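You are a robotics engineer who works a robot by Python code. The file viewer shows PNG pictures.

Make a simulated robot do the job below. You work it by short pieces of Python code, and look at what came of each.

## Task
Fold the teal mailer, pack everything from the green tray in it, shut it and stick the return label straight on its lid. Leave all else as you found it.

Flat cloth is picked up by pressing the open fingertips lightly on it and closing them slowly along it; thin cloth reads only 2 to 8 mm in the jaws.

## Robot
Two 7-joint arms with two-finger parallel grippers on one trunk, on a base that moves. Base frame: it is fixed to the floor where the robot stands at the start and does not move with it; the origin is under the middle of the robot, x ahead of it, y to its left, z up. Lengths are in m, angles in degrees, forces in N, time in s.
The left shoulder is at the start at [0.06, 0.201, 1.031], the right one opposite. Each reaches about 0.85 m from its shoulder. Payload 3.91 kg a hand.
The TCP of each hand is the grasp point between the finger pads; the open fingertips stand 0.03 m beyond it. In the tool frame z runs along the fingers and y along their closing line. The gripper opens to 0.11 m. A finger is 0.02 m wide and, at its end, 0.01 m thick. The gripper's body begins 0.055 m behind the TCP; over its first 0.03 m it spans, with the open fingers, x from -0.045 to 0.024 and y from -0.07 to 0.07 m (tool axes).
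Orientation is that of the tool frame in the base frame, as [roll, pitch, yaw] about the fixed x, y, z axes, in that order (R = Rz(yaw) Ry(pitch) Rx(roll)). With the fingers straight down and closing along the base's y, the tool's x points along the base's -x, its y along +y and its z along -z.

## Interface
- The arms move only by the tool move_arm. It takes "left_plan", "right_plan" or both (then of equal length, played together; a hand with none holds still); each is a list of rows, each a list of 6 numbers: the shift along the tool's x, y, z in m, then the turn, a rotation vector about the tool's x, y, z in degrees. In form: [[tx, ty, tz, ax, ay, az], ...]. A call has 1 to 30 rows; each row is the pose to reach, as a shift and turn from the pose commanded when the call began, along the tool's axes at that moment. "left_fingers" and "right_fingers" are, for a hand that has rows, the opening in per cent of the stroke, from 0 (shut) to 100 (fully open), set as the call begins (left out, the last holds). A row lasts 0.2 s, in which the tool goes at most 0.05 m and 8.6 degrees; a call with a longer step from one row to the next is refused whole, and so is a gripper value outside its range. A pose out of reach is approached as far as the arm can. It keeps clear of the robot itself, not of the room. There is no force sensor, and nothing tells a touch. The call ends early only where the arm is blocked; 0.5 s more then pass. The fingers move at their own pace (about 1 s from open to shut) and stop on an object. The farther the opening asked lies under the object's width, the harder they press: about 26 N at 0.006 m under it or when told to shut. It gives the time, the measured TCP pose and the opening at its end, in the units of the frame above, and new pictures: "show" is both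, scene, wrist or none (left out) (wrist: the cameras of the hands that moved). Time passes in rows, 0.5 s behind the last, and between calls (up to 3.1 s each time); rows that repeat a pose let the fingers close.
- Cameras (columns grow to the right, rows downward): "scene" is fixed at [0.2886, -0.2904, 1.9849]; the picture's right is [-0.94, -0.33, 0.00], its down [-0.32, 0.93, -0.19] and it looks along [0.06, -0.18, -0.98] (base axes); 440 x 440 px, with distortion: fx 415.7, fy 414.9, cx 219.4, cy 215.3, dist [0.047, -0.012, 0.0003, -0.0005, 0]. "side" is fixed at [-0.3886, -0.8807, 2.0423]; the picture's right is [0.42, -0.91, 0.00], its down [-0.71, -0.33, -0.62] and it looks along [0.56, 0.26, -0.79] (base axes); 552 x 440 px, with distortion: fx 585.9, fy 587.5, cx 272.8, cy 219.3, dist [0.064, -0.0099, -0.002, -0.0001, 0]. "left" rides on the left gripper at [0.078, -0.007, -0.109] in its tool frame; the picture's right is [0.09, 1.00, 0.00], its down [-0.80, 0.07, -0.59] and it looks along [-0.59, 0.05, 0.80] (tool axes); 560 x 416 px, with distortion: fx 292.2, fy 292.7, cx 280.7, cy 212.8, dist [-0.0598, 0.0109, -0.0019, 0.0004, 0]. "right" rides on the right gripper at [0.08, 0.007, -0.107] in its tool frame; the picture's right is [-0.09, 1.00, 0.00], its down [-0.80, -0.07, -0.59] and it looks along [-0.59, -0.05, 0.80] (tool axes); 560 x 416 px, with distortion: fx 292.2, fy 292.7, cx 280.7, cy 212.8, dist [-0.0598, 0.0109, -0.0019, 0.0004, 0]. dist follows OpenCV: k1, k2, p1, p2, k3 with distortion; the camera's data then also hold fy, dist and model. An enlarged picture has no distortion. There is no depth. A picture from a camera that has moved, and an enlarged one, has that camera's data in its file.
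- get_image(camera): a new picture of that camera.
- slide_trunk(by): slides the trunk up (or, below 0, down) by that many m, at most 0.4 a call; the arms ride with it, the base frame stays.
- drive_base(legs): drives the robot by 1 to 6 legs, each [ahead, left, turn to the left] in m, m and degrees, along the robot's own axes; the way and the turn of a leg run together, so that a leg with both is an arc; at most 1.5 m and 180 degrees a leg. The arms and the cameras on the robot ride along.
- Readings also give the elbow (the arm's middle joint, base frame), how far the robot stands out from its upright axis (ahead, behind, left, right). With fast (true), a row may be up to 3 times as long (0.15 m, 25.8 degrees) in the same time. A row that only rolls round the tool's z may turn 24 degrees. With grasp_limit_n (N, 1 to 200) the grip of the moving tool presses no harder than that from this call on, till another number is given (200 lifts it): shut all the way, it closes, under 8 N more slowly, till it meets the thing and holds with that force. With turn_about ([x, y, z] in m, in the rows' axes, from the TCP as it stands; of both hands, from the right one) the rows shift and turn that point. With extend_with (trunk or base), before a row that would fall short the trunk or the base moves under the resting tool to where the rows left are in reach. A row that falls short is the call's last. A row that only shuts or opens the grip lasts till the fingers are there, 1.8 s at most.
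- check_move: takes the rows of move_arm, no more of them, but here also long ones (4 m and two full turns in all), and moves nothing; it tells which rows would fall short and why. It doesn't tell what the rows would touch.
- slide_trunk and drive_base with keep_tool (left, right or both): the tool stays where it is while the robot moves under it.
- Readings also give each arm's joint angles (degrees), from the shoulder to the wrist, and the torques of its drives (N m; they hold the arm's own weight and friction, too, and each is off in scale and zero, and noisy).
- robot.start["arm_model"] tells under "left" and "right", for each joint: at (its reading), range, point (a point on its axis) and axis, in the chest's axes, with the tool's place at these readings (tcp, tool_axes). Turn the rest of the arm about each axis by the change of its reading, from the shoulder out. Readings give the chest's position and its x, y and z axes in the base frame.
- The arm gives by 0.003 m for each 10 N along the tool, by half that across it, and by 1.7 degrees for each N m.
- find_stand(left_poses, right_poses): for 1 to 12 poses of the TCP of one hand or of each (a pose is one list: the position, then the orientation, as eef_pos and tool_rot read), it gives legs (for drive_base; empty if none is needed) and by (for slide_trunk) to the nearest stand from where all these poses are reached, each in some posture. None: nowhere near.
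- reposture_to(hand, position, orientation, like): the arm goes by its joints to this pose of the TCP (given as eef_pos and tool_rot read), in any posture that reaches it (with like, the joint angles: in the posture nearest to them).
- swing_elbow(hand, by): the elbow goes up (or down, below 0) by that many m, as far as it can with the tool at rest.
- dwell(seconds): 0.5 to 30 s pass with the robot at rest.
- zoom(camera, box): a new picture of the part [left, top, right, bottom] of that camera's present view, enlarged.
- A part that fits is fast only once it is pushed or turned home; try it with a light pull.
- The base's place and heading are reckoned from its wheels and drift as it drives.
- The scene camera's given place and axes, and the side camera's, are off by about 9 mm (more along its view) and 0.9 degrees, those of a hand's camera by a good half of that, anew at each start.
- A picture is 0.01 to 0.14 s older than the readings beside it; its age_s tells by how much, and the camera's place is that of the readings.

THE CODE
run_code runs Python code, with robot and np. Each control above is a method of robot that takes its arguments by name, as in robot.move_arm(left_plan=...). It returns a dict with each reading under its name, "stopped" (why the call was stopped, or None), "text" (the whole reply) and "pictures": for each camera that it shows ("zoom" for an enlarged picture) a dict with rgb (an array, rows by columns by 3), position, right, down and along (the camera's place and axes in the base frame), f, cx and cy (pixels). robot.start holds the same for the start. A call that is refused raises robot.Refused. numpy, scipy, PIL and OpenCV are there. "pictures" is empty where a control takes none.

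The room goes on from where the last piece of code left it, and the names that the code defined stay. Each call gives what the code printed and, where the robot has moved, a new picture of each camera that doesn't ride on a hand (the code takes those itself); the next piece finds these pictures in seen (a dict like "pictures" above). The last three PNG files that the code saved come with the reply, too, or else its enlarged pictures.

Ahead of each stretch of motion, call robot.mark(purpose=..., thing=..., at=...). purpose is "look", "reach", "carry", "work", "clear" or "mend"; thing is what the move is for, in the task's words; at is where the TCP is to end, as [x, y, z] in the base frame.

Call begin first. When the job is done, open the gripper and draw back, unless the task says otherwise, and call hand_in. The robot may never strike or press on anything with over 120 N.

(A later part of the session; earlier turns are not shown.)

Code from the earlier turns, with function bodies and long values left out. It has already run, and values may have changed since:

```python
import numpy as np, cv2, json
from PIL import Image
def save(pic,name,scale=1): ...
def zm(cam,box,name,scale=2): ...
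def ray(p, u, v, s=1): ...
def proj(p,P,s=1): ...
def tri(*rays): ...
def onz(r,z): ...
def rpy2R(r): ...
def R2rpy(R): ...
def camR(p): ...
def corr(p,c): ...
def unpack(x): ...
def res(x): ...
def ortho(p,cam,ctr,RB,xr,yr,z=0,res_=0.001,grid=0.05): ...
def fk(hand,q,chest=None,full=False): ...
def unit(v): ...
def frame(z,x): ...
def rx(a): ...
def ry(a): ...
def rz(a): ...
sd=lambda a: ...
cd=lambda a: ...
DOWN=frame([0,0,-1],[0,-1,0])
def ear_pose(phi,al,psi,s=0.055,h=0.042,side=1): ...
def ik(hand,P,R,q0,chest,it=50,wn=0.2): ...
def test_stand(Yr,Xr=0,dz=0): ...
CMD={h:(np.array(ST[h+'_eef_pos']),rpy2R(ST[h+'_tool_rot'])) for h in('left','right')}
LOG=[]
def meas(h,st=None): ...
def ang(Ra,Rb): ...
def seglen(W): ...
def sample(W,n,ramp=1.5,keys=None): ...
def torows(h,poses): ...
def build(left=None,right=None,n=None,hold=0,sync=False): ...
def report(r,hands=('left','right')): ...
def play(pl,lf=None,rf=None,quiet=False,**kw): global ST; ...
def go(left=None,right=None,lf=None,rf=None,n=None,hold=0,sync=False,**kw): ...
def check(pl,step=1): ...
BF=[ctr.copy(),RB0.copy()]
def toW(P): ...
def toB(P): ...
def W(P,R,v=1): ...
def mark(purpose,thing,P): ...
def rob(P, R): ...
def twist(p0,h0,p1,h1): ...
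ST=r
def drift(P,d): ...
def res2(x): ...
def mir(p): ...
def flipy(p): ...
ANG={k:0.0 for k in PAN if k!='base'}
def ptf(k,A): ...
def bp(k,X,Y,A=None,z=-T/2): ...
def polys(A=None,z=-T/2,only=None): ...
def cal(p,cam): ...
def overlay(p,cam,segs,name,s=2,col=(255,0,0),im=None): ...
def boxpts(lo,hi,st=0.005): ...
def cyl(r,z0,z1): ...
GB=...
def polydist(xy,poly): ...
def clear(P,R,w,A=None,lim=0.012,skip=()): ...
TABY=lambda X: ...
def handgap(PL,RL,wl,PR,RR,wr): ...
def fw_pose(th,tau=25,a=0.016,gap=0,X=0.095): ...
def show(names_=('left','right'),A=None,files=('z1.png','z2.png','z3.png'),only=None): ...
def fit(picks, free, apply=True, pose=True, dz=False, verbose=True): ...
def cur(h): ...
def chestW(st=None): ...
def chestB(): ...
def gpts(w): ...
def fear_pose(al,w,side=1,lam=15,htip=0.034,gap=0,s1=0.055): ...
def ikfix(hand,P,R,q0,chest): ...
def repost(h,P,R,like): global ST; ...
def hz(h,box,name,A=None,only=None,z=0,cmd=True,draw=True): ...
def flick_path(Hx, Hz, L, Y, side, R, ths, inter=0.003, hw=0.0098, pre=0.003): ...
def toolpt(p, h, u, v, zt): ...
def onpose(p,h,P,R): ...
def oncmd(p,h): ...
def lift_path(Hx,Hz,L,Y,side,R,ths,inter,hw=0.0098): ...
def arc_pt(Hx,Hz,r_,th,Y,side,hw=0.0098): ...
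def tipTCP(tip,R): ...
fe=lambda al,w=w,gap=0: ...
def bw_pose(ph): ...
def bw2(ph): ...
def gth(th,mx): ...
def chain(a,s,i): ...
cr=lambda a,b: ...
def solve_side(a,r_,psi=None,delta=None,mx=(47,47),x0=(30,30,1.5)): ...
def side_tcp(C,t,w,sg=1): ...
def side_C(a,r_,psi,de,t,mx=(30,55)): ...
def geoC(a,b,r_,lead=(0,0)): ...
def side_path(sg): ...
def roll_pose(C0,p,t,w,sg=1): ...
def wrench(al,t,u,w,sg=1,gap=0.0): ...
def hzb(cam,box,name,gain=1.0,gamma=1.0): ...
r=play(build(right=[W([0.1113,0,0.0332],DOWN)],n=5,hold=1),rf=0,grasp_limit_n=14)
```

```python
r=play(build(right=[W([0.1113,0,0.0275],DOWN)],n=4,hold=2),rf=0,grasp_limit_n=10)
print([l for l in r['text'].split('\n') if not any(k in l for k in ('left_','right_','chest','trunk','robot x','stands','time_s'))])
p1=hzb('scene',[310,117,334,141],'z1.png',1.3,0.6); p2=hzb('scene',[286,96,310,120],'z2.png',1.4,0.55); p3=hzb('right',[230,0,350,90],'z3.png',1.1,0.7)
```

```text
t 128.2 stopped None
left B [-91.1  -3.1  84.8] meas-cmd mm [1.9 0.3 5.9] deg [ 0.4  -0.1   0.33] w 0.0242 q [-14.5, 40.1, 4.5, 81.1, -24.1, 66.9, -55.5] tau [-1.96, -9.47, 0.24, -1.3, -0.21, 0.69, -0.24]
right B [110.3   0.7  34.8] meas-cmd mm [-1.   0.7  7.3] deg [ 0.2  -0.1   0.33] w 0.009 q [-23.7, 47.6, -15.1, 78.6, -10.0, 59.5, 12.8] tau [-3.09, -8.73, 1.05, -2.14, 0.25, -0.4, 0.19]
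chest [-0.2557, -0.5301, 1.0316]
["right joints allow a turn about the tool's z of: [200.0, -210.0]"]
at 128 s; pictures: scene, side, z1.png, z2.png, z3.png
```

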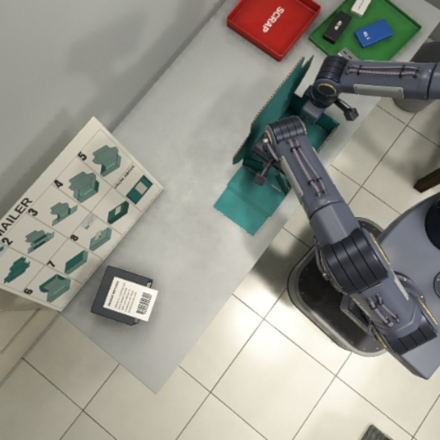

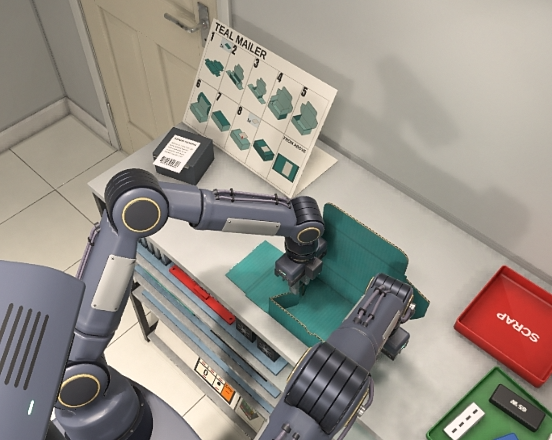

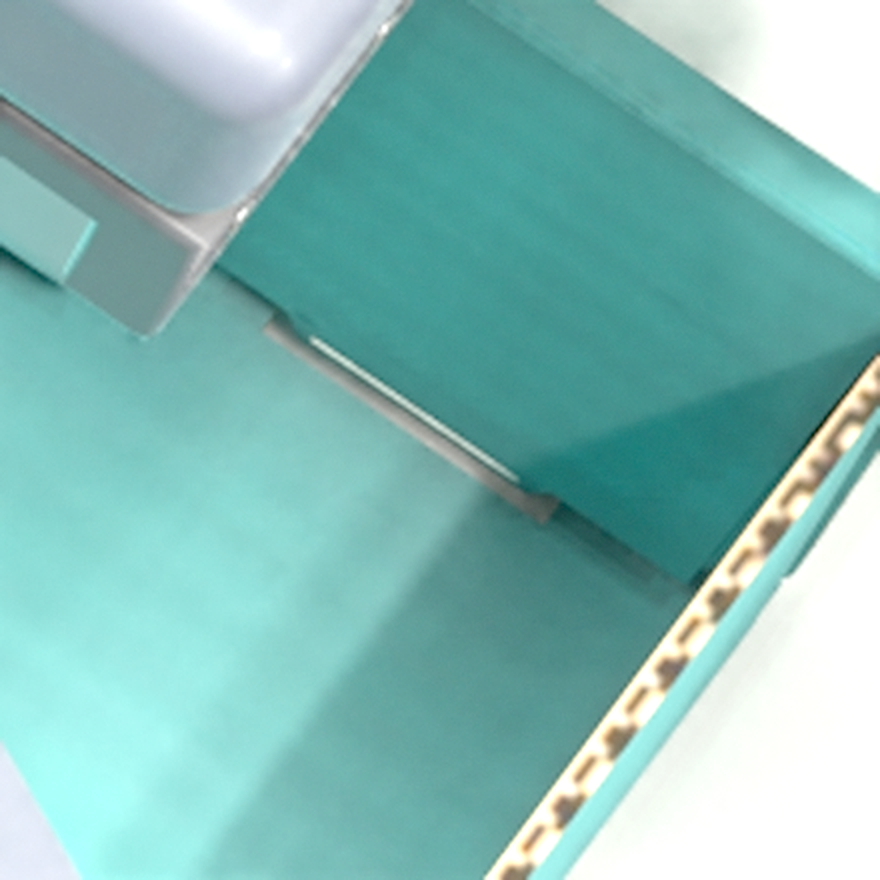

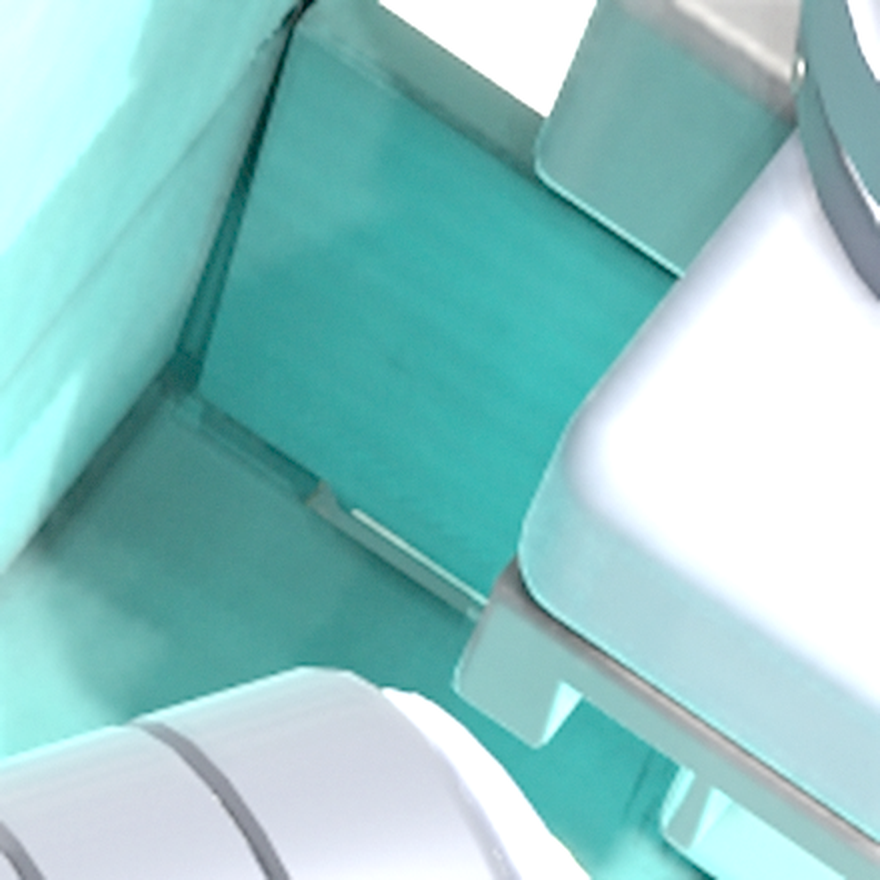

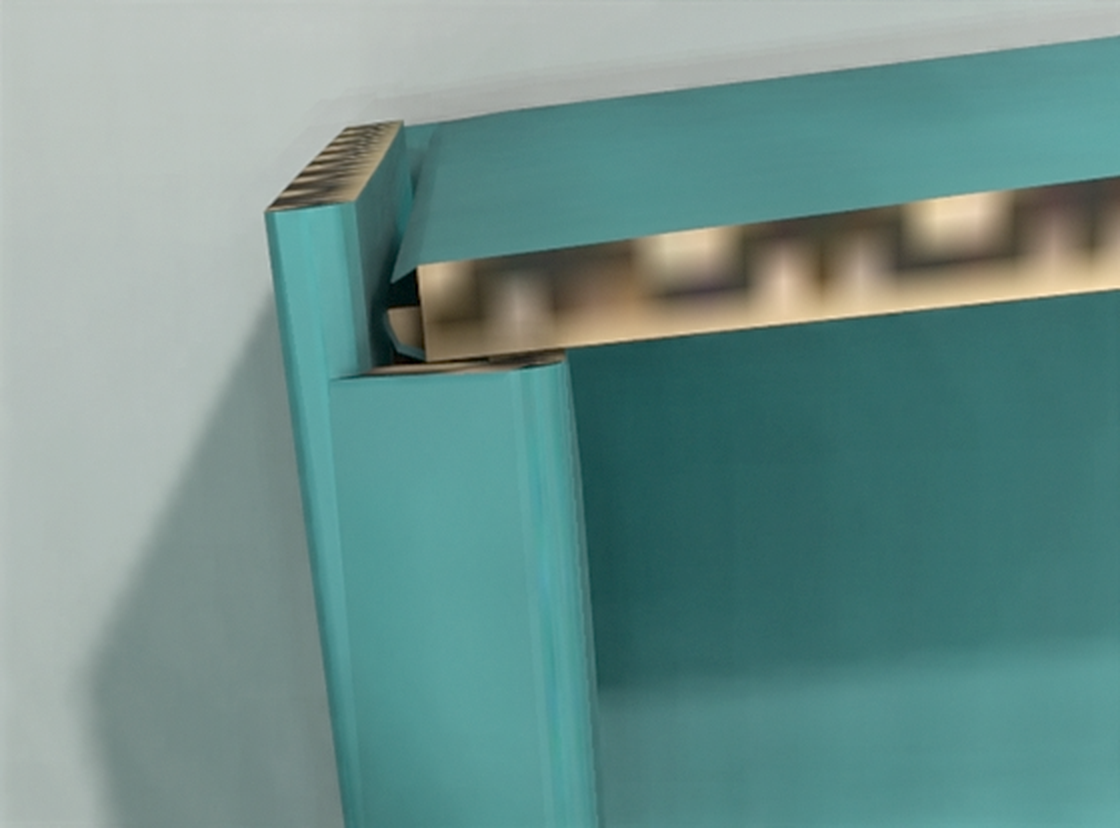

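```python
from scipy.ndimage import map_coordinates
p1=robot.zoom(camera='scene',box=[306,108,342,144])['pictures']['zoom']; q=cal(p1,'scene')
def rect(q,rgb,Xs,Ys,z=0):
    G=np.array([[x,y,z] for y in Ys for x in Xs]); Pw=BF[0]+G@BF[1].T; uv=proj(q,Pw,1)
    return np.stack([map_coordinates(rgb[...,c].astype(float),[uv[:,1]-0.0,uv[:,0]-0.0],order=3,mode='nearest') for c in range(3)],-1).reshape(len(Ys),len(Xs),3)
Xs=np.arange(0.098,0.158,0.0001); Ys=np.arange(-0.005,-0.085,-0.0001)
im=rect(q,p1['rgb'],Xs,Ys); im2=np.clip((np.clip(im,0,255)/255)**0.6*1.3,0,1)
I=Image.fromarray((im2*255).astype(np.uint8)).resize((1200,1600)).crop((0,200,1200,1400)); I.save('z1.png')
camB=toB(q['position']); print('cam',camB,'tan',(0.11-camB[0])/camB[2])
for y0 in (-0.0235,-0.039,-0.0555,-0.062):
    j=np.argmin(abs(Ys-y0)); pr=im[j-4:j+5].mean(0)
    print(y0,[(round(Xs[k]*1000,1),int(pr[k,0]),int(pr[k,1])) for k in range(70,170,4)])
```

```text
cam [-0.4384 -0.1001  1.1157] tan 0.49156903803121116
-0.0235 [(np.float64(105.0), 42, 65), (np.float64(105.4), 37, 59), (np.float64(105.8), 37, 58), (np.float64(106.2), 30, 49), (np.float64(106.6), 21, 41), (np.float64(107.0), 14, 33), (np.float64(107.4), 8, 29), (np.float64(107.8), 11, 41), (np.float64(108.2), 14, 53), (np.float64(108.6), 14, 57), (np.float64(109.0), 15, 58), (np.float64(109.4), 15, 57), (np.float64(109.8), 16, 59), (np.float64(110.2), 15, 59), (np.float64(110.6), 13, 59), (np.float64(111.0), 14, 60), (np.float64(111.4), 15, 63), (np.float64(111.8), 15, 63), (np.float64(112.2), 15, 63), (np.float64(112.6), 15, 62), (np.float64(113.0), 15, 62), (np.float64(113.4), 14, 60), (np.float64(113.8), 14, 61), (np.float64(114.2), 15, 61), (np.float64(114.6), 15, 61)]
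-0.039 [(np.float64(105.0), 66, 80), (np.float64(105.4), 71, 75), (np.float64(105.8), 67, 69), (np.float64(106.2), 52, 56), (np.float64(106.6), 40, 52), (np.float64(107.0), 90, 105), (np.float64(107.4), 47, 70), (np.float64(107.8), 10, 43), (np.float64(108.2), 14, 50), (np.float64(108.6), 13, 51), (np.float64(109.0), 14, 52), (np.float64(109.4), 13, 52), (np.float64(109.8), 13, 54), (np.float64(110.2), 14, 55), (np.float64(110.6), 14, 56), (np.float64(111.0), 14, 57), (np.float64(111.4), 15, 58), (np.float64(111.8), 15, 59), (np.float64(112.2), 15, 59), (np.float64(112.6), 14, 58), (np.float64(113.0), 14, 59), (np.float64(113.4), 15, 59), (np.float64(113.8), 15, 59), (np.float64(114.2), 14, 59), (np.float64(114.6), 15, 60)]
-0.0555 [(np.float64(105.0), 9, 30), (np.float64(105.4), 7, 26), (np.float64(105.8), 5, 20), (np.float64(106.2), 3, 17), (np.float64(106.6), 3, 16), (np.float64(107.0), 3, 15), (np.float64(107.4), 2, 17), (np.float64(107.8), 2, 20), (np.float64(108.2), 4, 31), (np.float64(108.6), 4, 35), (np.float64(109.0), 3, 36), (np.float64(109.4), 4, 38), (np.float64(109.8), 4, 38), (np.float64(110.2), 3, 38), (np.float64(110.6), 4, 38), (np.float64(111.0), 4, 39), (np.float64(111.4), 2, 39), (np.float64(111.8), 3, 41), (np.float64(112.2), 4, 43), (np.float64(112.6), 4, 43), (np.float64(113.0), 3, 41), (np.float64(113.4), 3, 41), (np.float64(113.8), 3, 41), (np.float64(114.2), 4, 42), (np.float64(114.6), 5, 43)]
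-0.062 [(np.float64(105.0), 10, 34), (np.float64(105.4), 9, 31), (np.float64(105.8), 7, 28), (np.float64(106.2), 7, 27), (np.float64(106.6), 7, 26), (np.float64(107.0), 6, 24), (np.float64(107.4), 4, 21), (np.float64(107.8), 3, 23), (np.float64(108.2), 5, 32), (np.float64(108.6), 4, 36), (np.float64(109.0), 3, 36), (np.float64(109.4), 5, 38), (np.float64(109.8), 6, 38), (np.float64(110.2), 4, 38), (np.float64(110.6), 4, 38), (np.float64(111.0), 4, 39), (np.float64(111.4), 5, 40), (np.float64(111.8), 5, 41), (np.float64(112.2), 5, 41), (np.float64(112.6), 5, 41), (np.float64(113.0), 4, 41), (np.float64(113.4), 5, 42), (np.float64(113.8), 6, 44), (np.float64(114.2), 6, 44), (np.float64(114.6), 5, 42)]
at 128 s; pictures: z1.png
```

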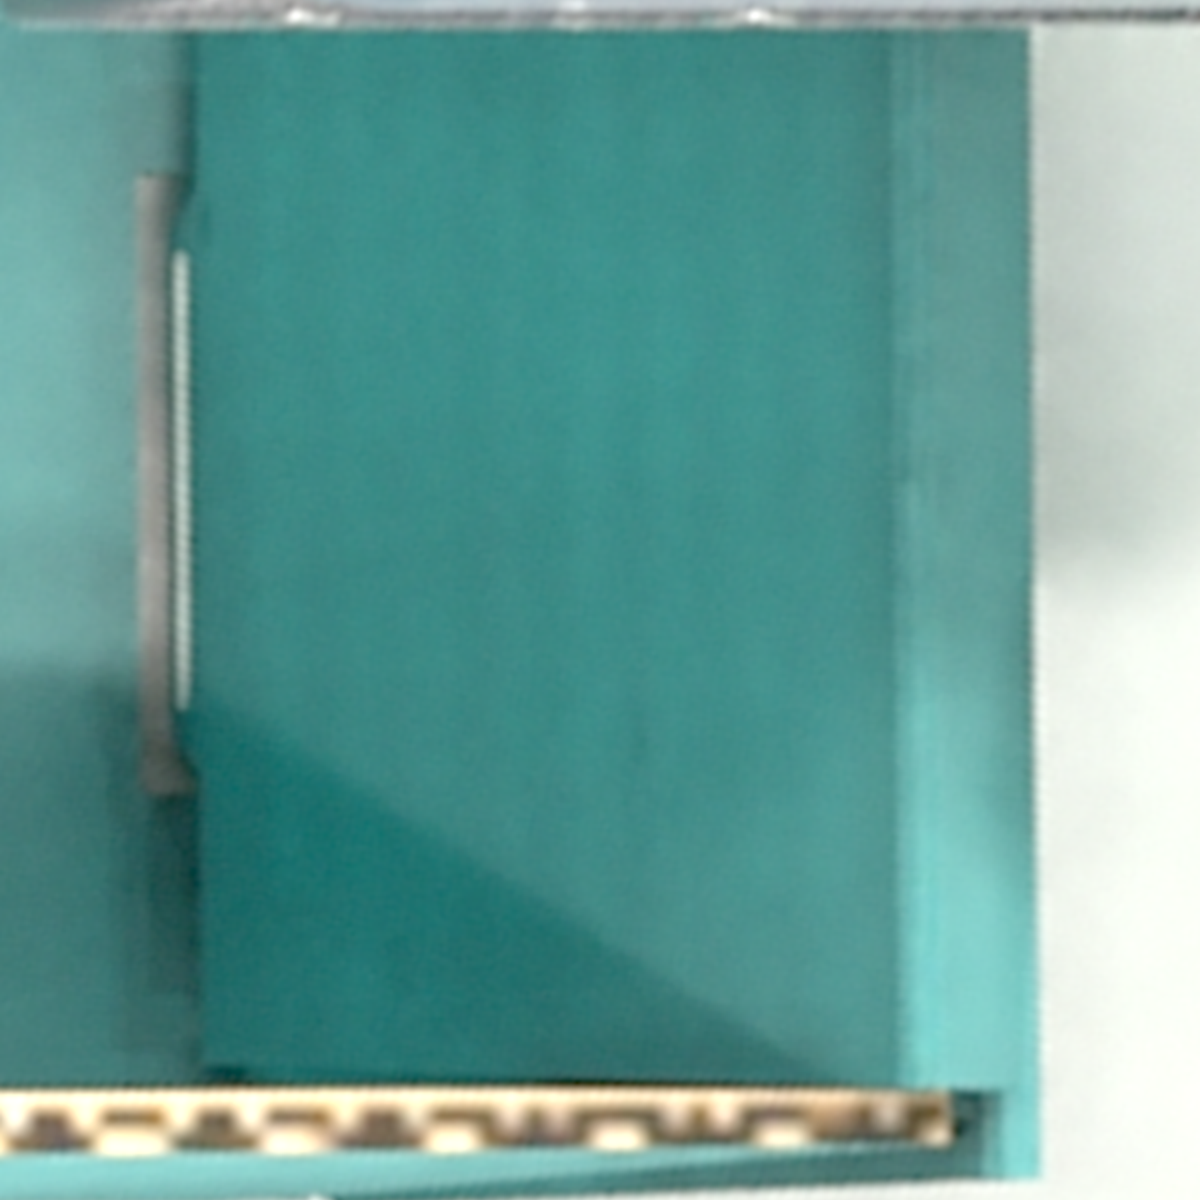

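```python
pl=build(right=[W([0.1113,0,0.0115],DOWN)],n=5,hold=1); pl['right']=[CMD['right']]*2+pl['right']
r=play(pl,rf=0,grasp_limit_n=200)
print([l for l in r['text'].split('\n') if not any(k in l for k in ('left_','right_','chest','trunk','robot x','stands','time_s'))])
def tabview(name,box=[306,108,342,144],Xs=np.arange(0.098,0.158,0.0001),Ys=np.arange(-0.015,-0.075,-0.0001),cam='scene'):
    p=robot.zoom(camera=cam,box=box)['pictures']['zoom']; im=rect(cal(p,cam),p['rgb'],Xs,Ys)
    Image.fromarray((np.clip((np.clip(im,0,255)/255)**0.6*1.3,0,1)*255).astype(np.uint8)).resize((1200,1200)).save(name); return im
im=tabview('z1.png'); p2=hzb('scene',[286,96,310,120],'z2.png',1.4,0.55); p3=hzb('right',[230,0,350,90],'z3.png',1.1,0.7)
```

```text
t 129.9 stopped None
left B [-91.9  -2.6  85.8] meas-cmd mm [1.1 0.8 6.9] deg [ 0.7  -0.2   0.23] w 0.0241 q [-14.4, 40.2, 4.5, 81.1, -24.2, 66.6, -55.4] tau [-2.22, -9.57, 0.37, -0.9, -0.06, 1.28, -0.27]
right B [110.3   1.2  31.4] meas-cmd mm [-1.   1.2 19.9] deg [0.8  0.   0.23] w 0.0089 q [-23.4, 48.1, -15.1, 78.6, -9.9, 58.6, 12.9] tau [0.89, 3.09, 0.34, 4.31, 0.38, -0.81, 0.21]
chest [-0.2558, -0.529, 1.03]
["right joints allow a turn about the tool's z of: [200.0, -210.0]"]
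at 130 s; pictures: scene, side, z1.png, z2.png, z3.png
```

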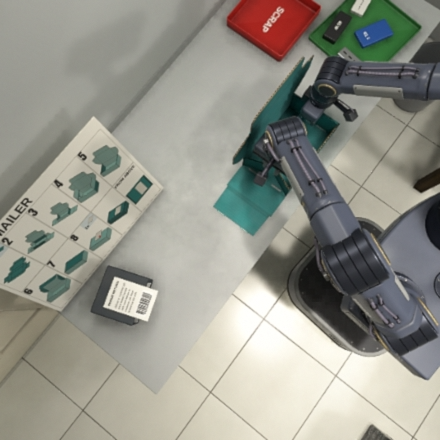

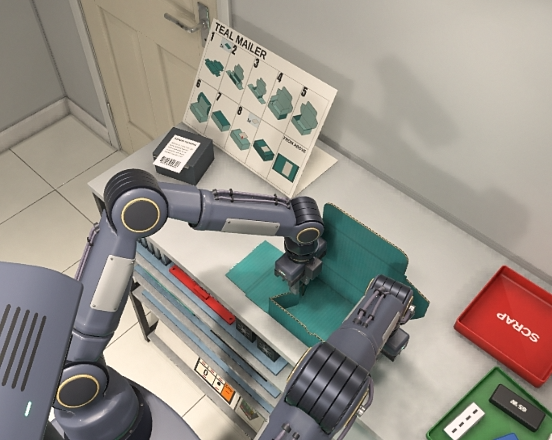

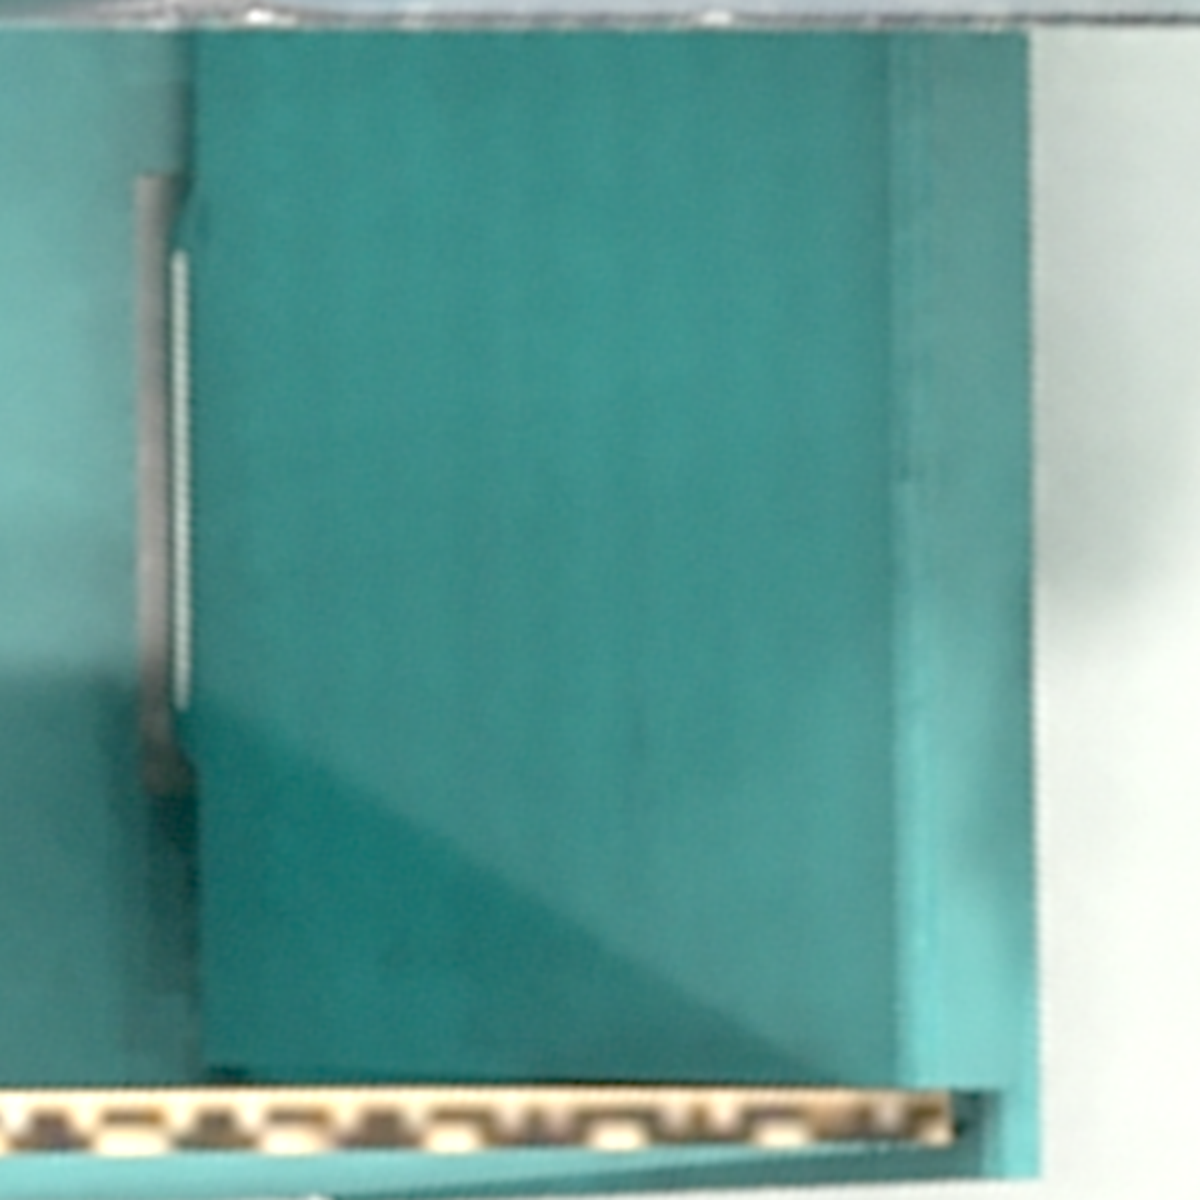

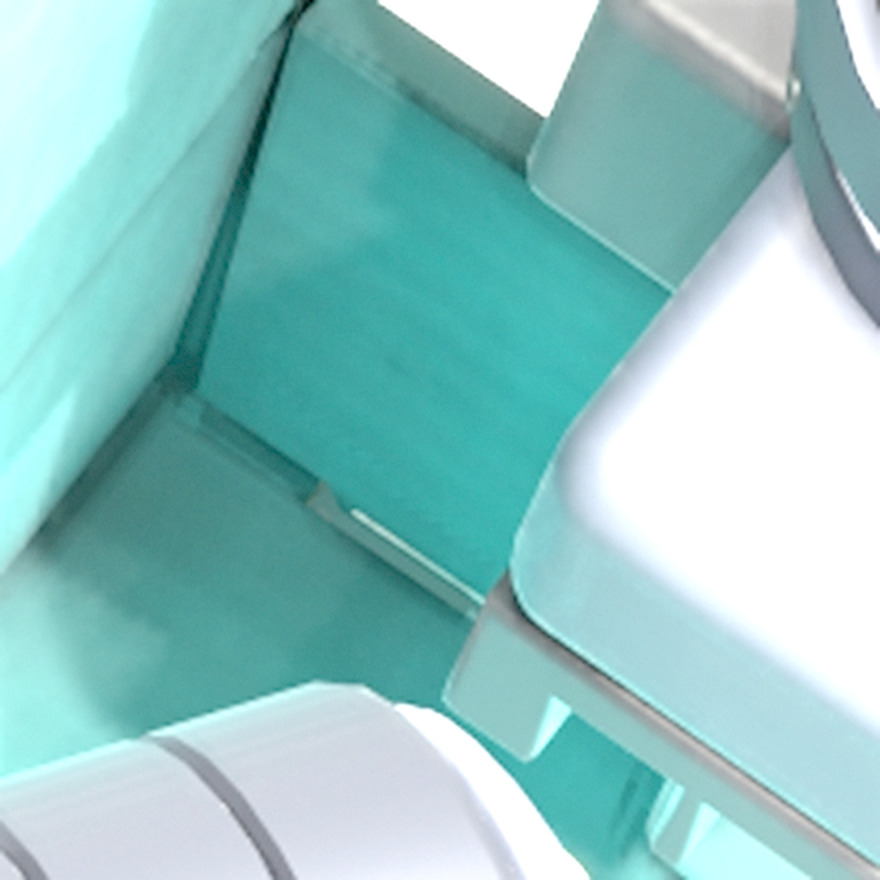

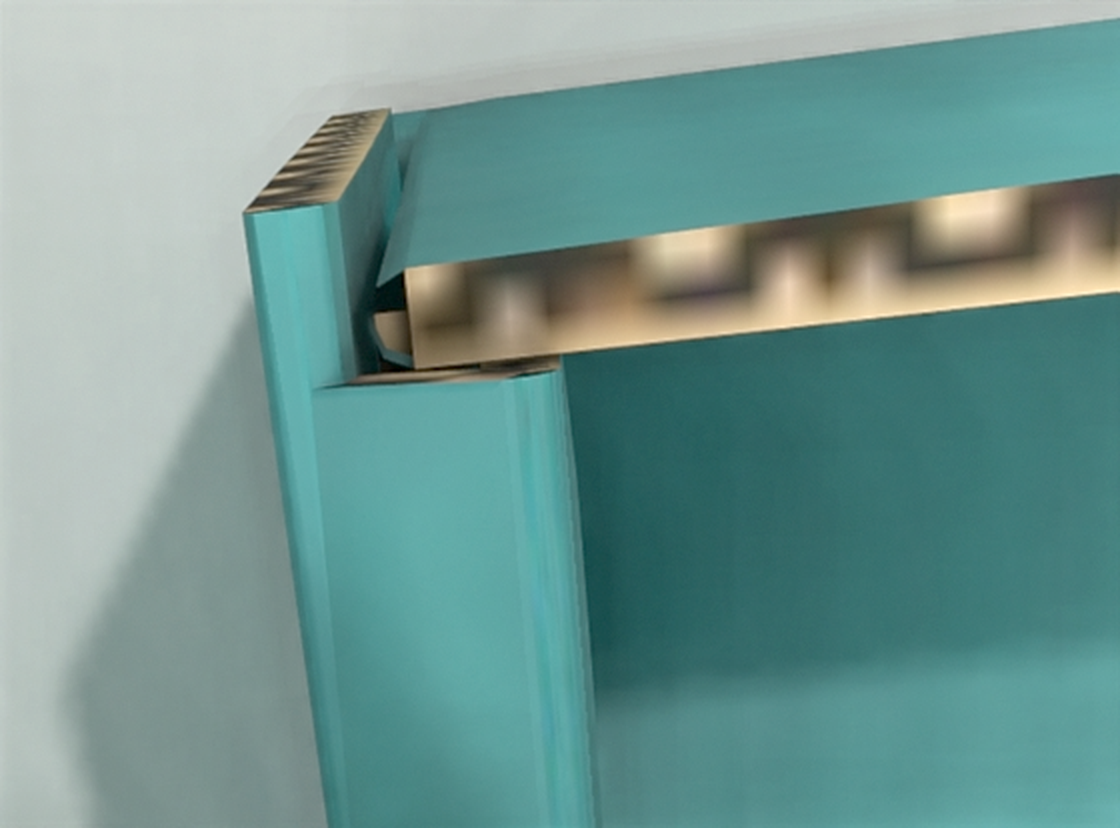

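```python
im=tabview('z1.png',box=[280,84,316,120],Xs=np.arange(0.098,0.158,0.0001),Ys=np.arange(0.098,0.038,-0.0001))
p2=hzb('scene',[288,86,304,102],'z2.png',1.6,0.5)
p3=hzb('right',[255,25,300,59],'z3.png',1.1,0.7)
```

```text
at 130 s; pictures: z1.png, z2.png, z3.png
```

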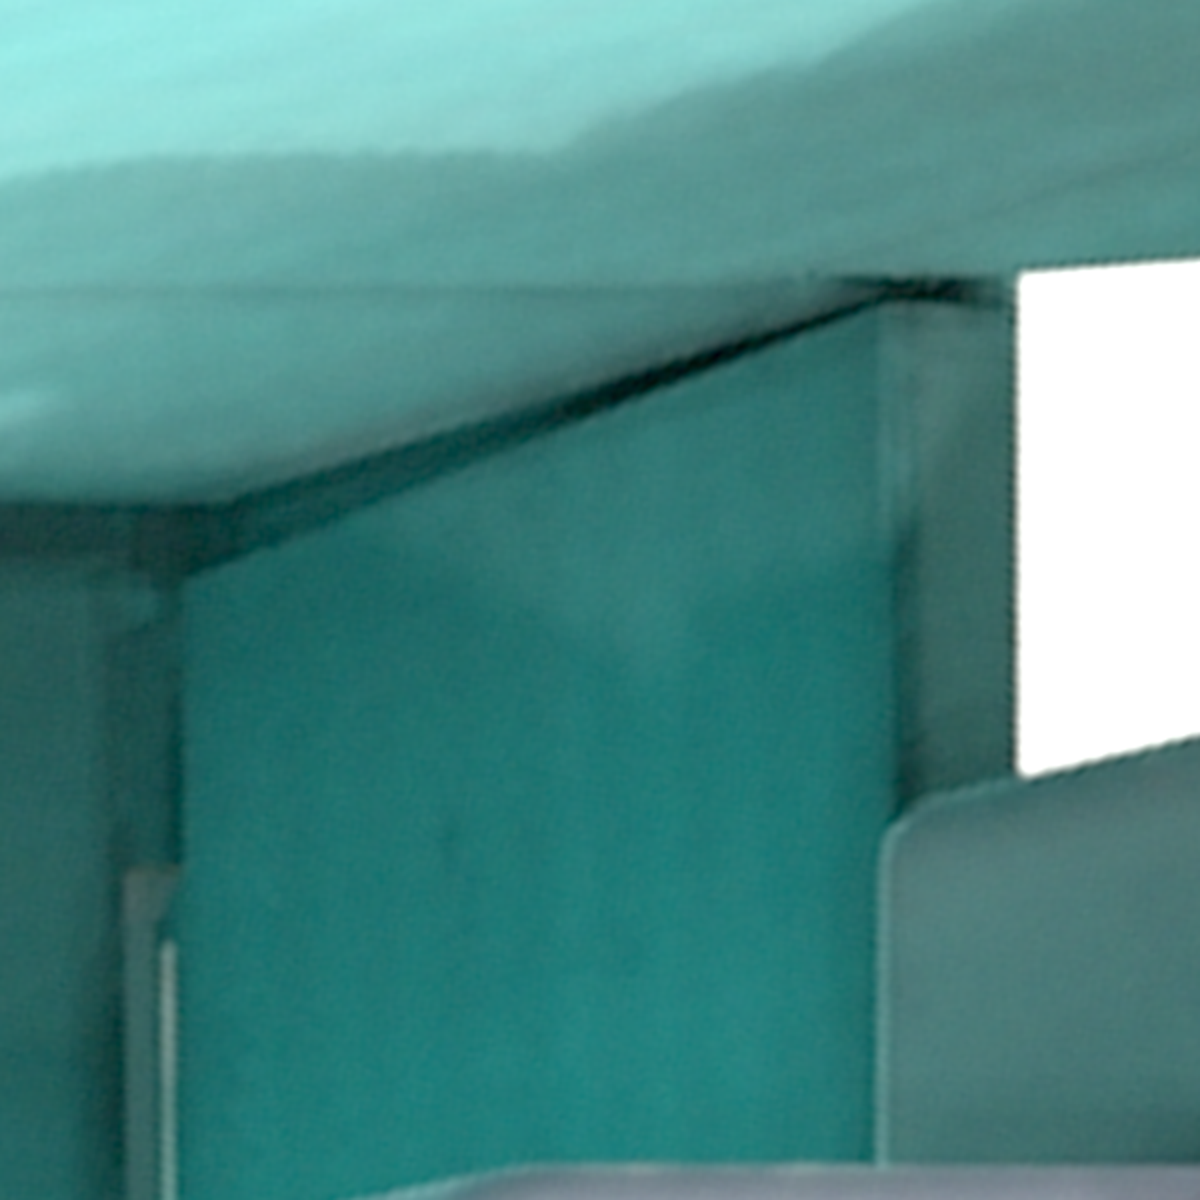

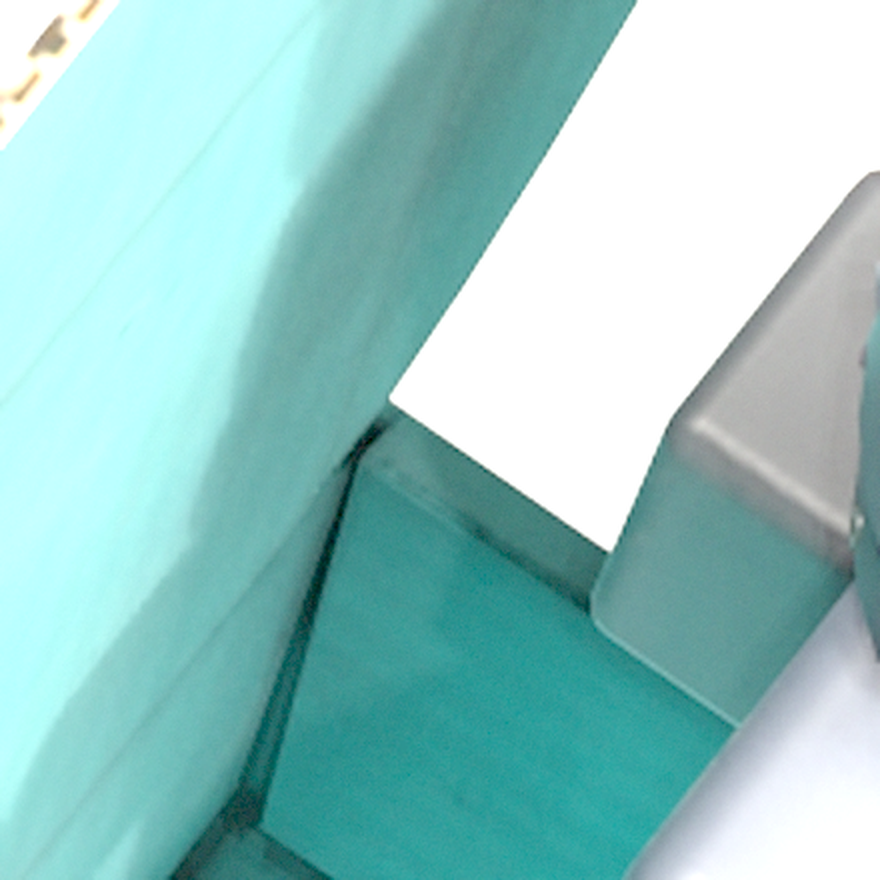

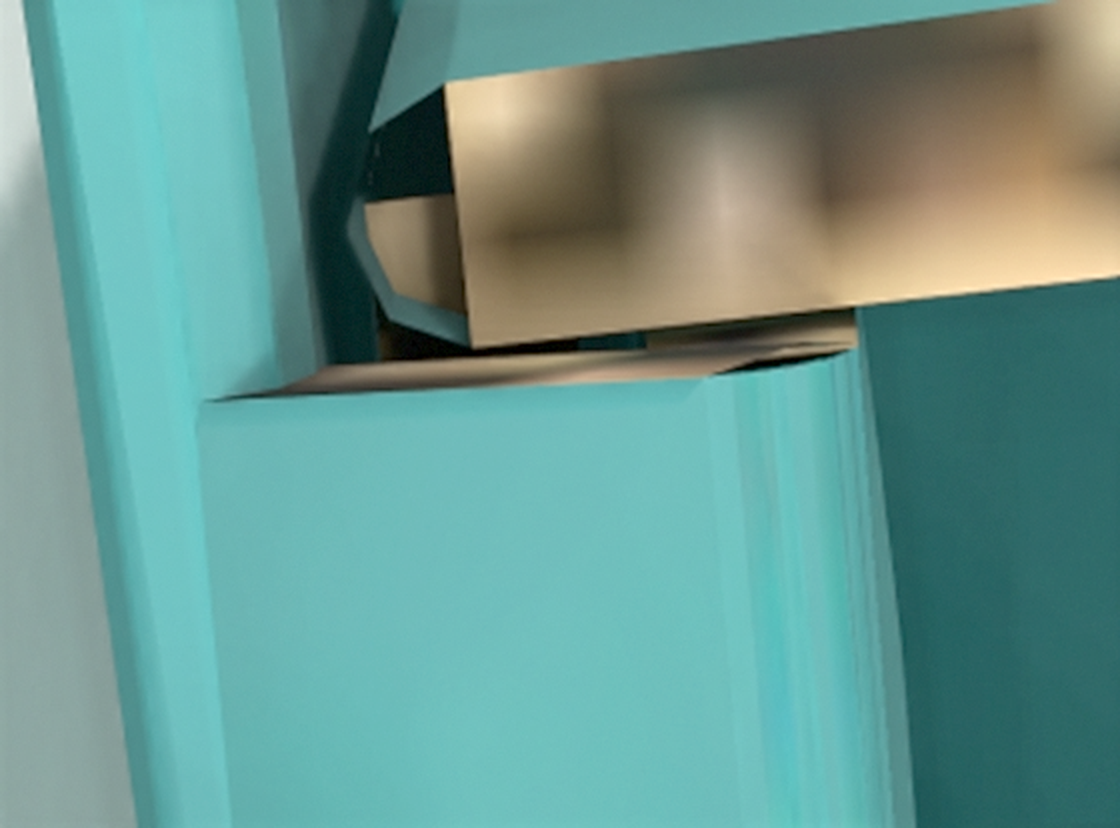

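```python
def lean_pose(g,X,Ye,ze):
    # hand leaned toward the robot by g; its body edge (tool x=+0.024,z=-0.055) at (Ye,ze)
    R=rx(g)@DOWN; return np.array([X,Ye,ze])-R@np.array([0.024,0,-0.055]),R
P,R=lean_pose(35,0.1113,-0.035,0.0682); print(P,R[:,2],'tip',P+0.03*R[:,2])
q0=ST['right_joint angles']
for g in (0,10,20,28,35):
    R=rx(g)@DOWN; tip=np.array([0.1113,0.033*g/35,0.006+0.012*g/35]); P=tip-0.03*R[:,2]
    q0,e1,e2,pp=ik('right',P,R,q0,chestB()); print(g,np.round(q0),np.round(pp[3],3),np.round(pp[5],3),'edge',np.round(P+R@np.array([0.024,0,-0.055]),4),{k:float(v) for k,v in clear(P,R,0.009,ANG,0.02,skip=('oR','iR','eFR','eBR')).items()})
path=[]
for g in (0,10,20,28,35):
    R=rx(g)@DOWN; tip=np.array([0.1113,0.033*g/35,0.006+0.012*g/35]); path.append(W(tip-0.03*R[:,2],R))
r=check(build(right=path))
print({k:(v.min(0),v.max(0)) for k,v in GB.items()})
```

```text
[0.1113 0.0162 0.0369] [ 0.      0.5736 -0.8192] tip [0.1113 0.0334 0.0123]
0 [-14.  47.   1.  78. -23.  62.  21.] [ 0.21  -0.257  0.387] [0.111 0.    0.241] edge [ 0.1113 -0.024   0.091 ] {('wrist', 'lid'): 13.4, ('wrist', 'tuck'): 13.8, ('wrist', 'dR'): 13.2, ('fp', 'table'): 8.5, ('fp', 'base'): 6.0, ('fp', 'sR'): 2.7, ('fm', 'table'): 8.5, ('fm', 'base'): 6.0, ('fm', 'sR'): 0.0}
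10 [-13.  43.   2.  86. -29.  50.  27.] [ 0.219 -0.276  0.402] [ 0.111 -0.031  0.241] edge [ 0.1113 -0.029   0.089 ] {('fp', 'table'): 10.2, ('fp', 'base'): 7.7, ('fp', 'sR'): 2.7, ('fm', 'table'): 10.2, ('fm', 'base'): 7.7, ('fm', 'sR'): 0.0}
20 [-14.  39.   1.  94. -39.  38.  36.] [ 0.223 -0.291  0.413] [ 0.111 -0.061  0.234] edge [ 0.1113 -0.0328  0.0845] {('body', 'sR'): 16.3, ('fp', 'table'): 11.9, ('fp', 'base'): 9.4, ('fp', 'sR'): 2.7, ('fm', 'table'): 11.9, ('fm', 'base'): 9.4, ('fm', 'sR'): 0.0}
28 [-15.  38.   0. 100. -52.  28.  49.] [ 0.224 -0.299  0.419] [ 0.111 -0.084  0.223] edge [ 0.1113 -0.0347  0.0794] {('body', 'sR'): 11.2, ('fp', 'table'): 13.4, ('fp', 'base'): 10.9, ('fp', 'sR'): 2.7, ('fm', 'table'): 13.4, ('fm', 'base'): 10.9, ('fm', 'sR'): 0.0}
35 [-15.  37.  -1. 104. -73.  23.  69.] [ 0.223 -0.302  0.422] [ 0.111 -0.102  0.211] edge [ 0.1113 -0.0354  0.0739] {('body', 'sR'): 5.7, ('fp', 'table'): 14.8, ('fp', 'base'): 12.3, ('fp', 'sR'): 2.7, ('fm', 'table'): 14.8, ('fm', 'base'): 12.3, ('fm', 'sR'): 0.0}
every row is in reach
{'body': (array([-0.048, -0.07 , -0.105]), array([ 0.028,  0.07 , -0.055])), 'wrist': (array([-0.062, -0.062, -0.255]), array([ 0.062,  0.062, -0.116])), 'cam': (array([ 0.04 , -0.025, -0.142]), array([ 0.108,  0.025, -0.098]))}
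at 130 s; pictures: scene, side
```

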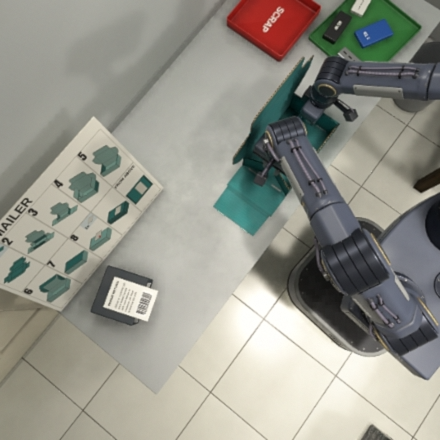

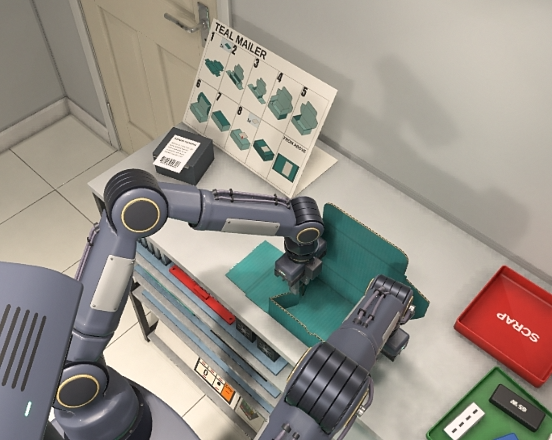

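```python
def roll_tip(g,X,Yc,zc):
    R=rx(g)@DOWN; return np.array([X,Yc,zc])-R@np.array([0.01,0,0.03]),R
X_=0.1111
wp=[W(*roll_tip(0,X_,-0.0095,-0.003),0.3)]+[W(*roll_tip(g,X_,-0.0095,-0.0025),0.6) for g in (7,14,21,26)]
P,R=roll_tip(26,X_,-0.0095,-0.0025); E=P+R@np.array([0.024,0,-0.055]); print(E)
wp+=[W(*lean_pose(30,X_,E[1],0.062),0.4),W(*lean_pose(35,X_,E[1],0.0545),0.3)]
mark('work','teal mailer: top of the right inner wall',wp[-1][0])
r=go(right=wp,hold=1,rf=0,grasp_limit_n=7)
print([l for l in r['text'].split('\n') if not any(k in l for k in ('left_','right_','chest','trunk','robot x','stands','time_s'))])
Pm,Rm=meas('right'); print('edge',toB(Pm+Rm@np.array([0.024,0,-0.055])),'tip corner',toB(Pm+Rm@np.array([0.01,0,0.03])))
p1=hzb('scene',[280,80,350,150],'z1.png',1.3,0.6); p2=hzb('side',[320,290,440,390],'z2.png',1.2,0.7); p3=hzb('right',[150,0,430,210],'z3.png',1.1,0.7)
```

```text
[ 0.1111 -0.0593  0.0678]
t 132.8 stopped None
left B [-92.   -2.6  85.8] meas-cmd mm [1.  0.8 6.9] deg [ 0.4  -0.1   0.23] w 0.0241 q [-14.4, 40.2, 4.5, 81.1, -24.1, 66.9, -55.5] tau [-1.74, -9.23, 0.09, -1.61, -0.32, 0.73, -0.26]
right B [110.5  -8.1  34.5] meas-cmd mm [-0.6  0.1 11.3] deg [-2.7   0.16  0.34] w 0.0095 q [-39.8, 39.8, -31.9, 108.1, -22.5, 10.0, 29.2] tau [-1.52, -2.35, 0.63, 1.41, 0.21, -0.1, 0.28]
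chest [-0.2563, -0.5292, 1.0307]
["right joints allow a turn about the tool's z of: [230.0, -250.0]"]
edge [ 0.1109 -0.0578  0.0682] tip corner [ 0.1104 -0.0005  0.0038]
at 133 s; pictures: scene, side, z1.png, z2.png, z3.png
```

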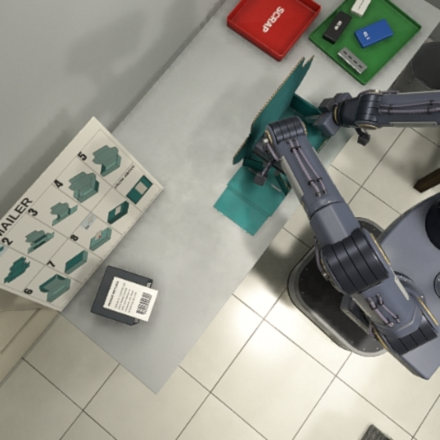

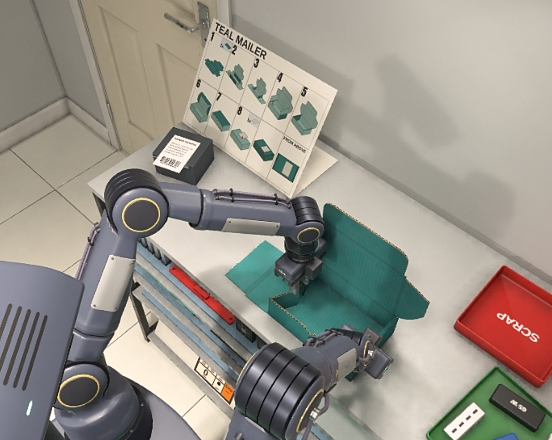

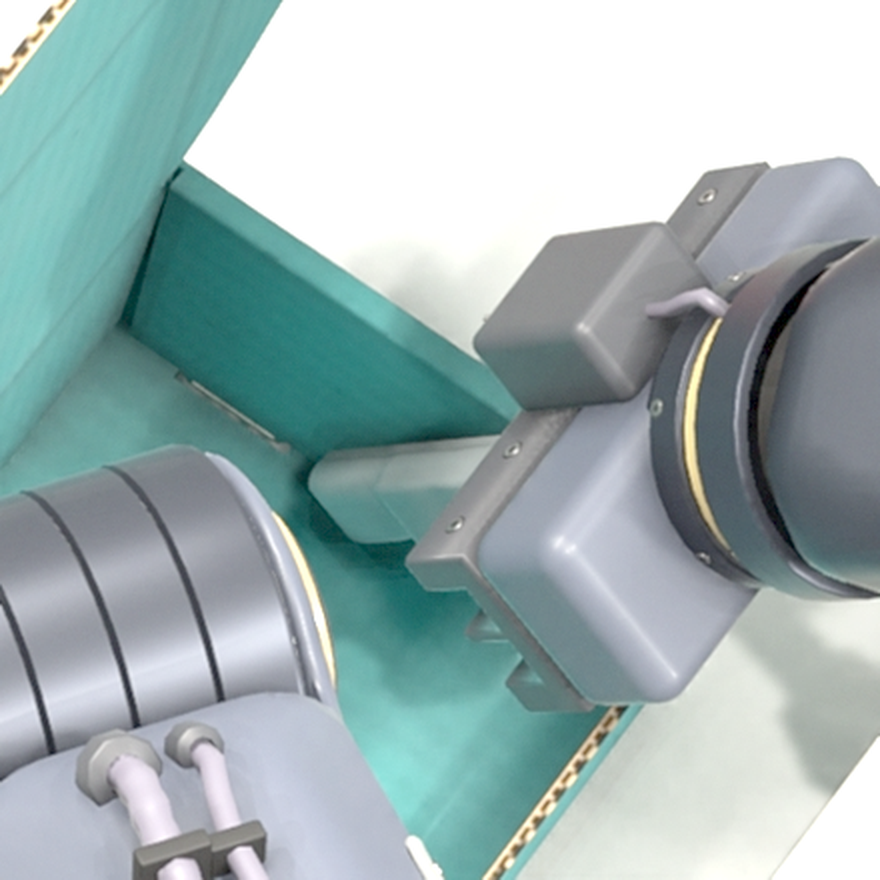

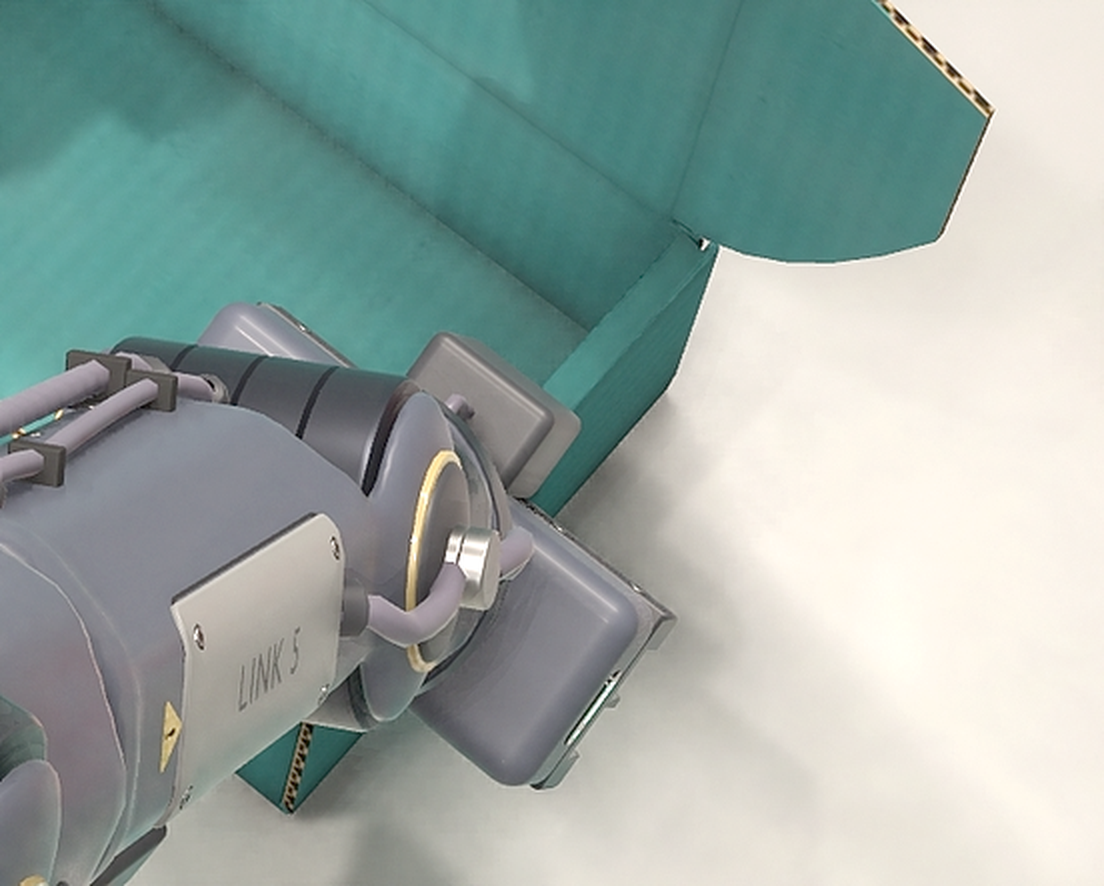

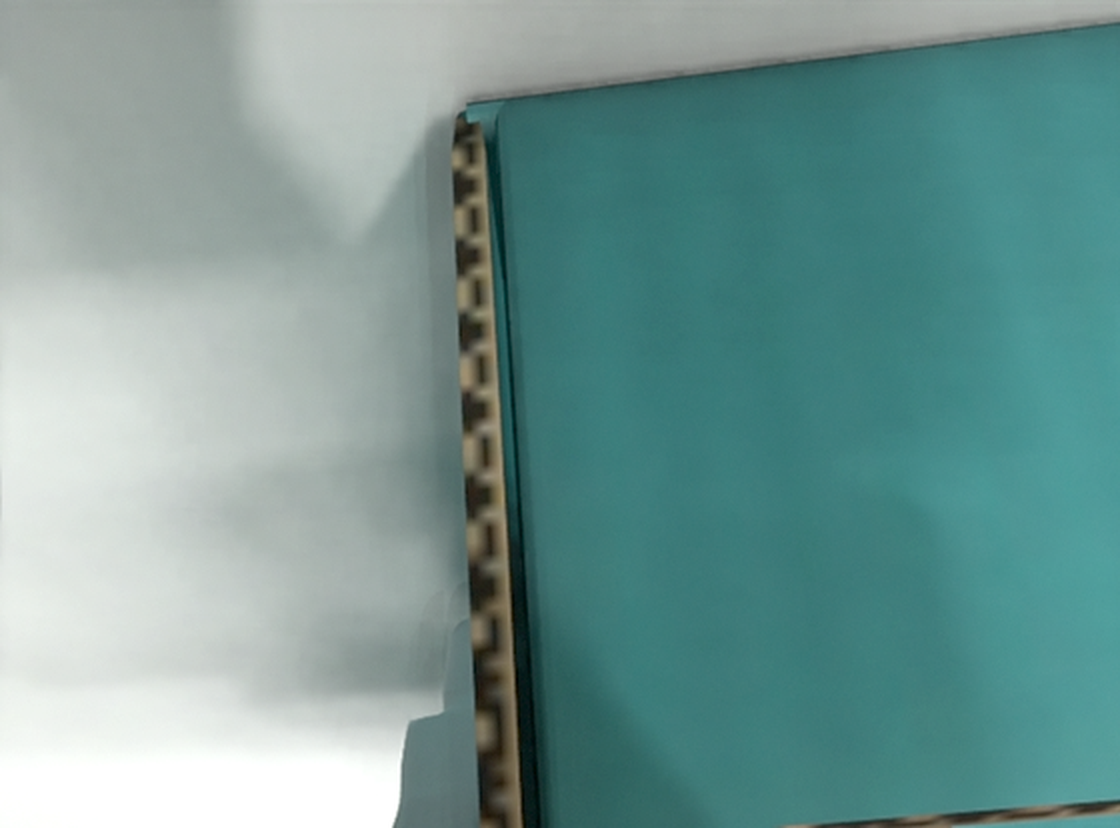

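```python
im=tabview('z1.png',box=[282,90,318,126],Xs=np.arange(0.098,0.158,0.0001),Ys=np.arange(0.078,0.018,-0.0001))
p2=hzb('scene',[288,100,310,122],'z2.png',1.4,0.55)
```

```text
at 133 s; pictures: z1.png, z2.png
```

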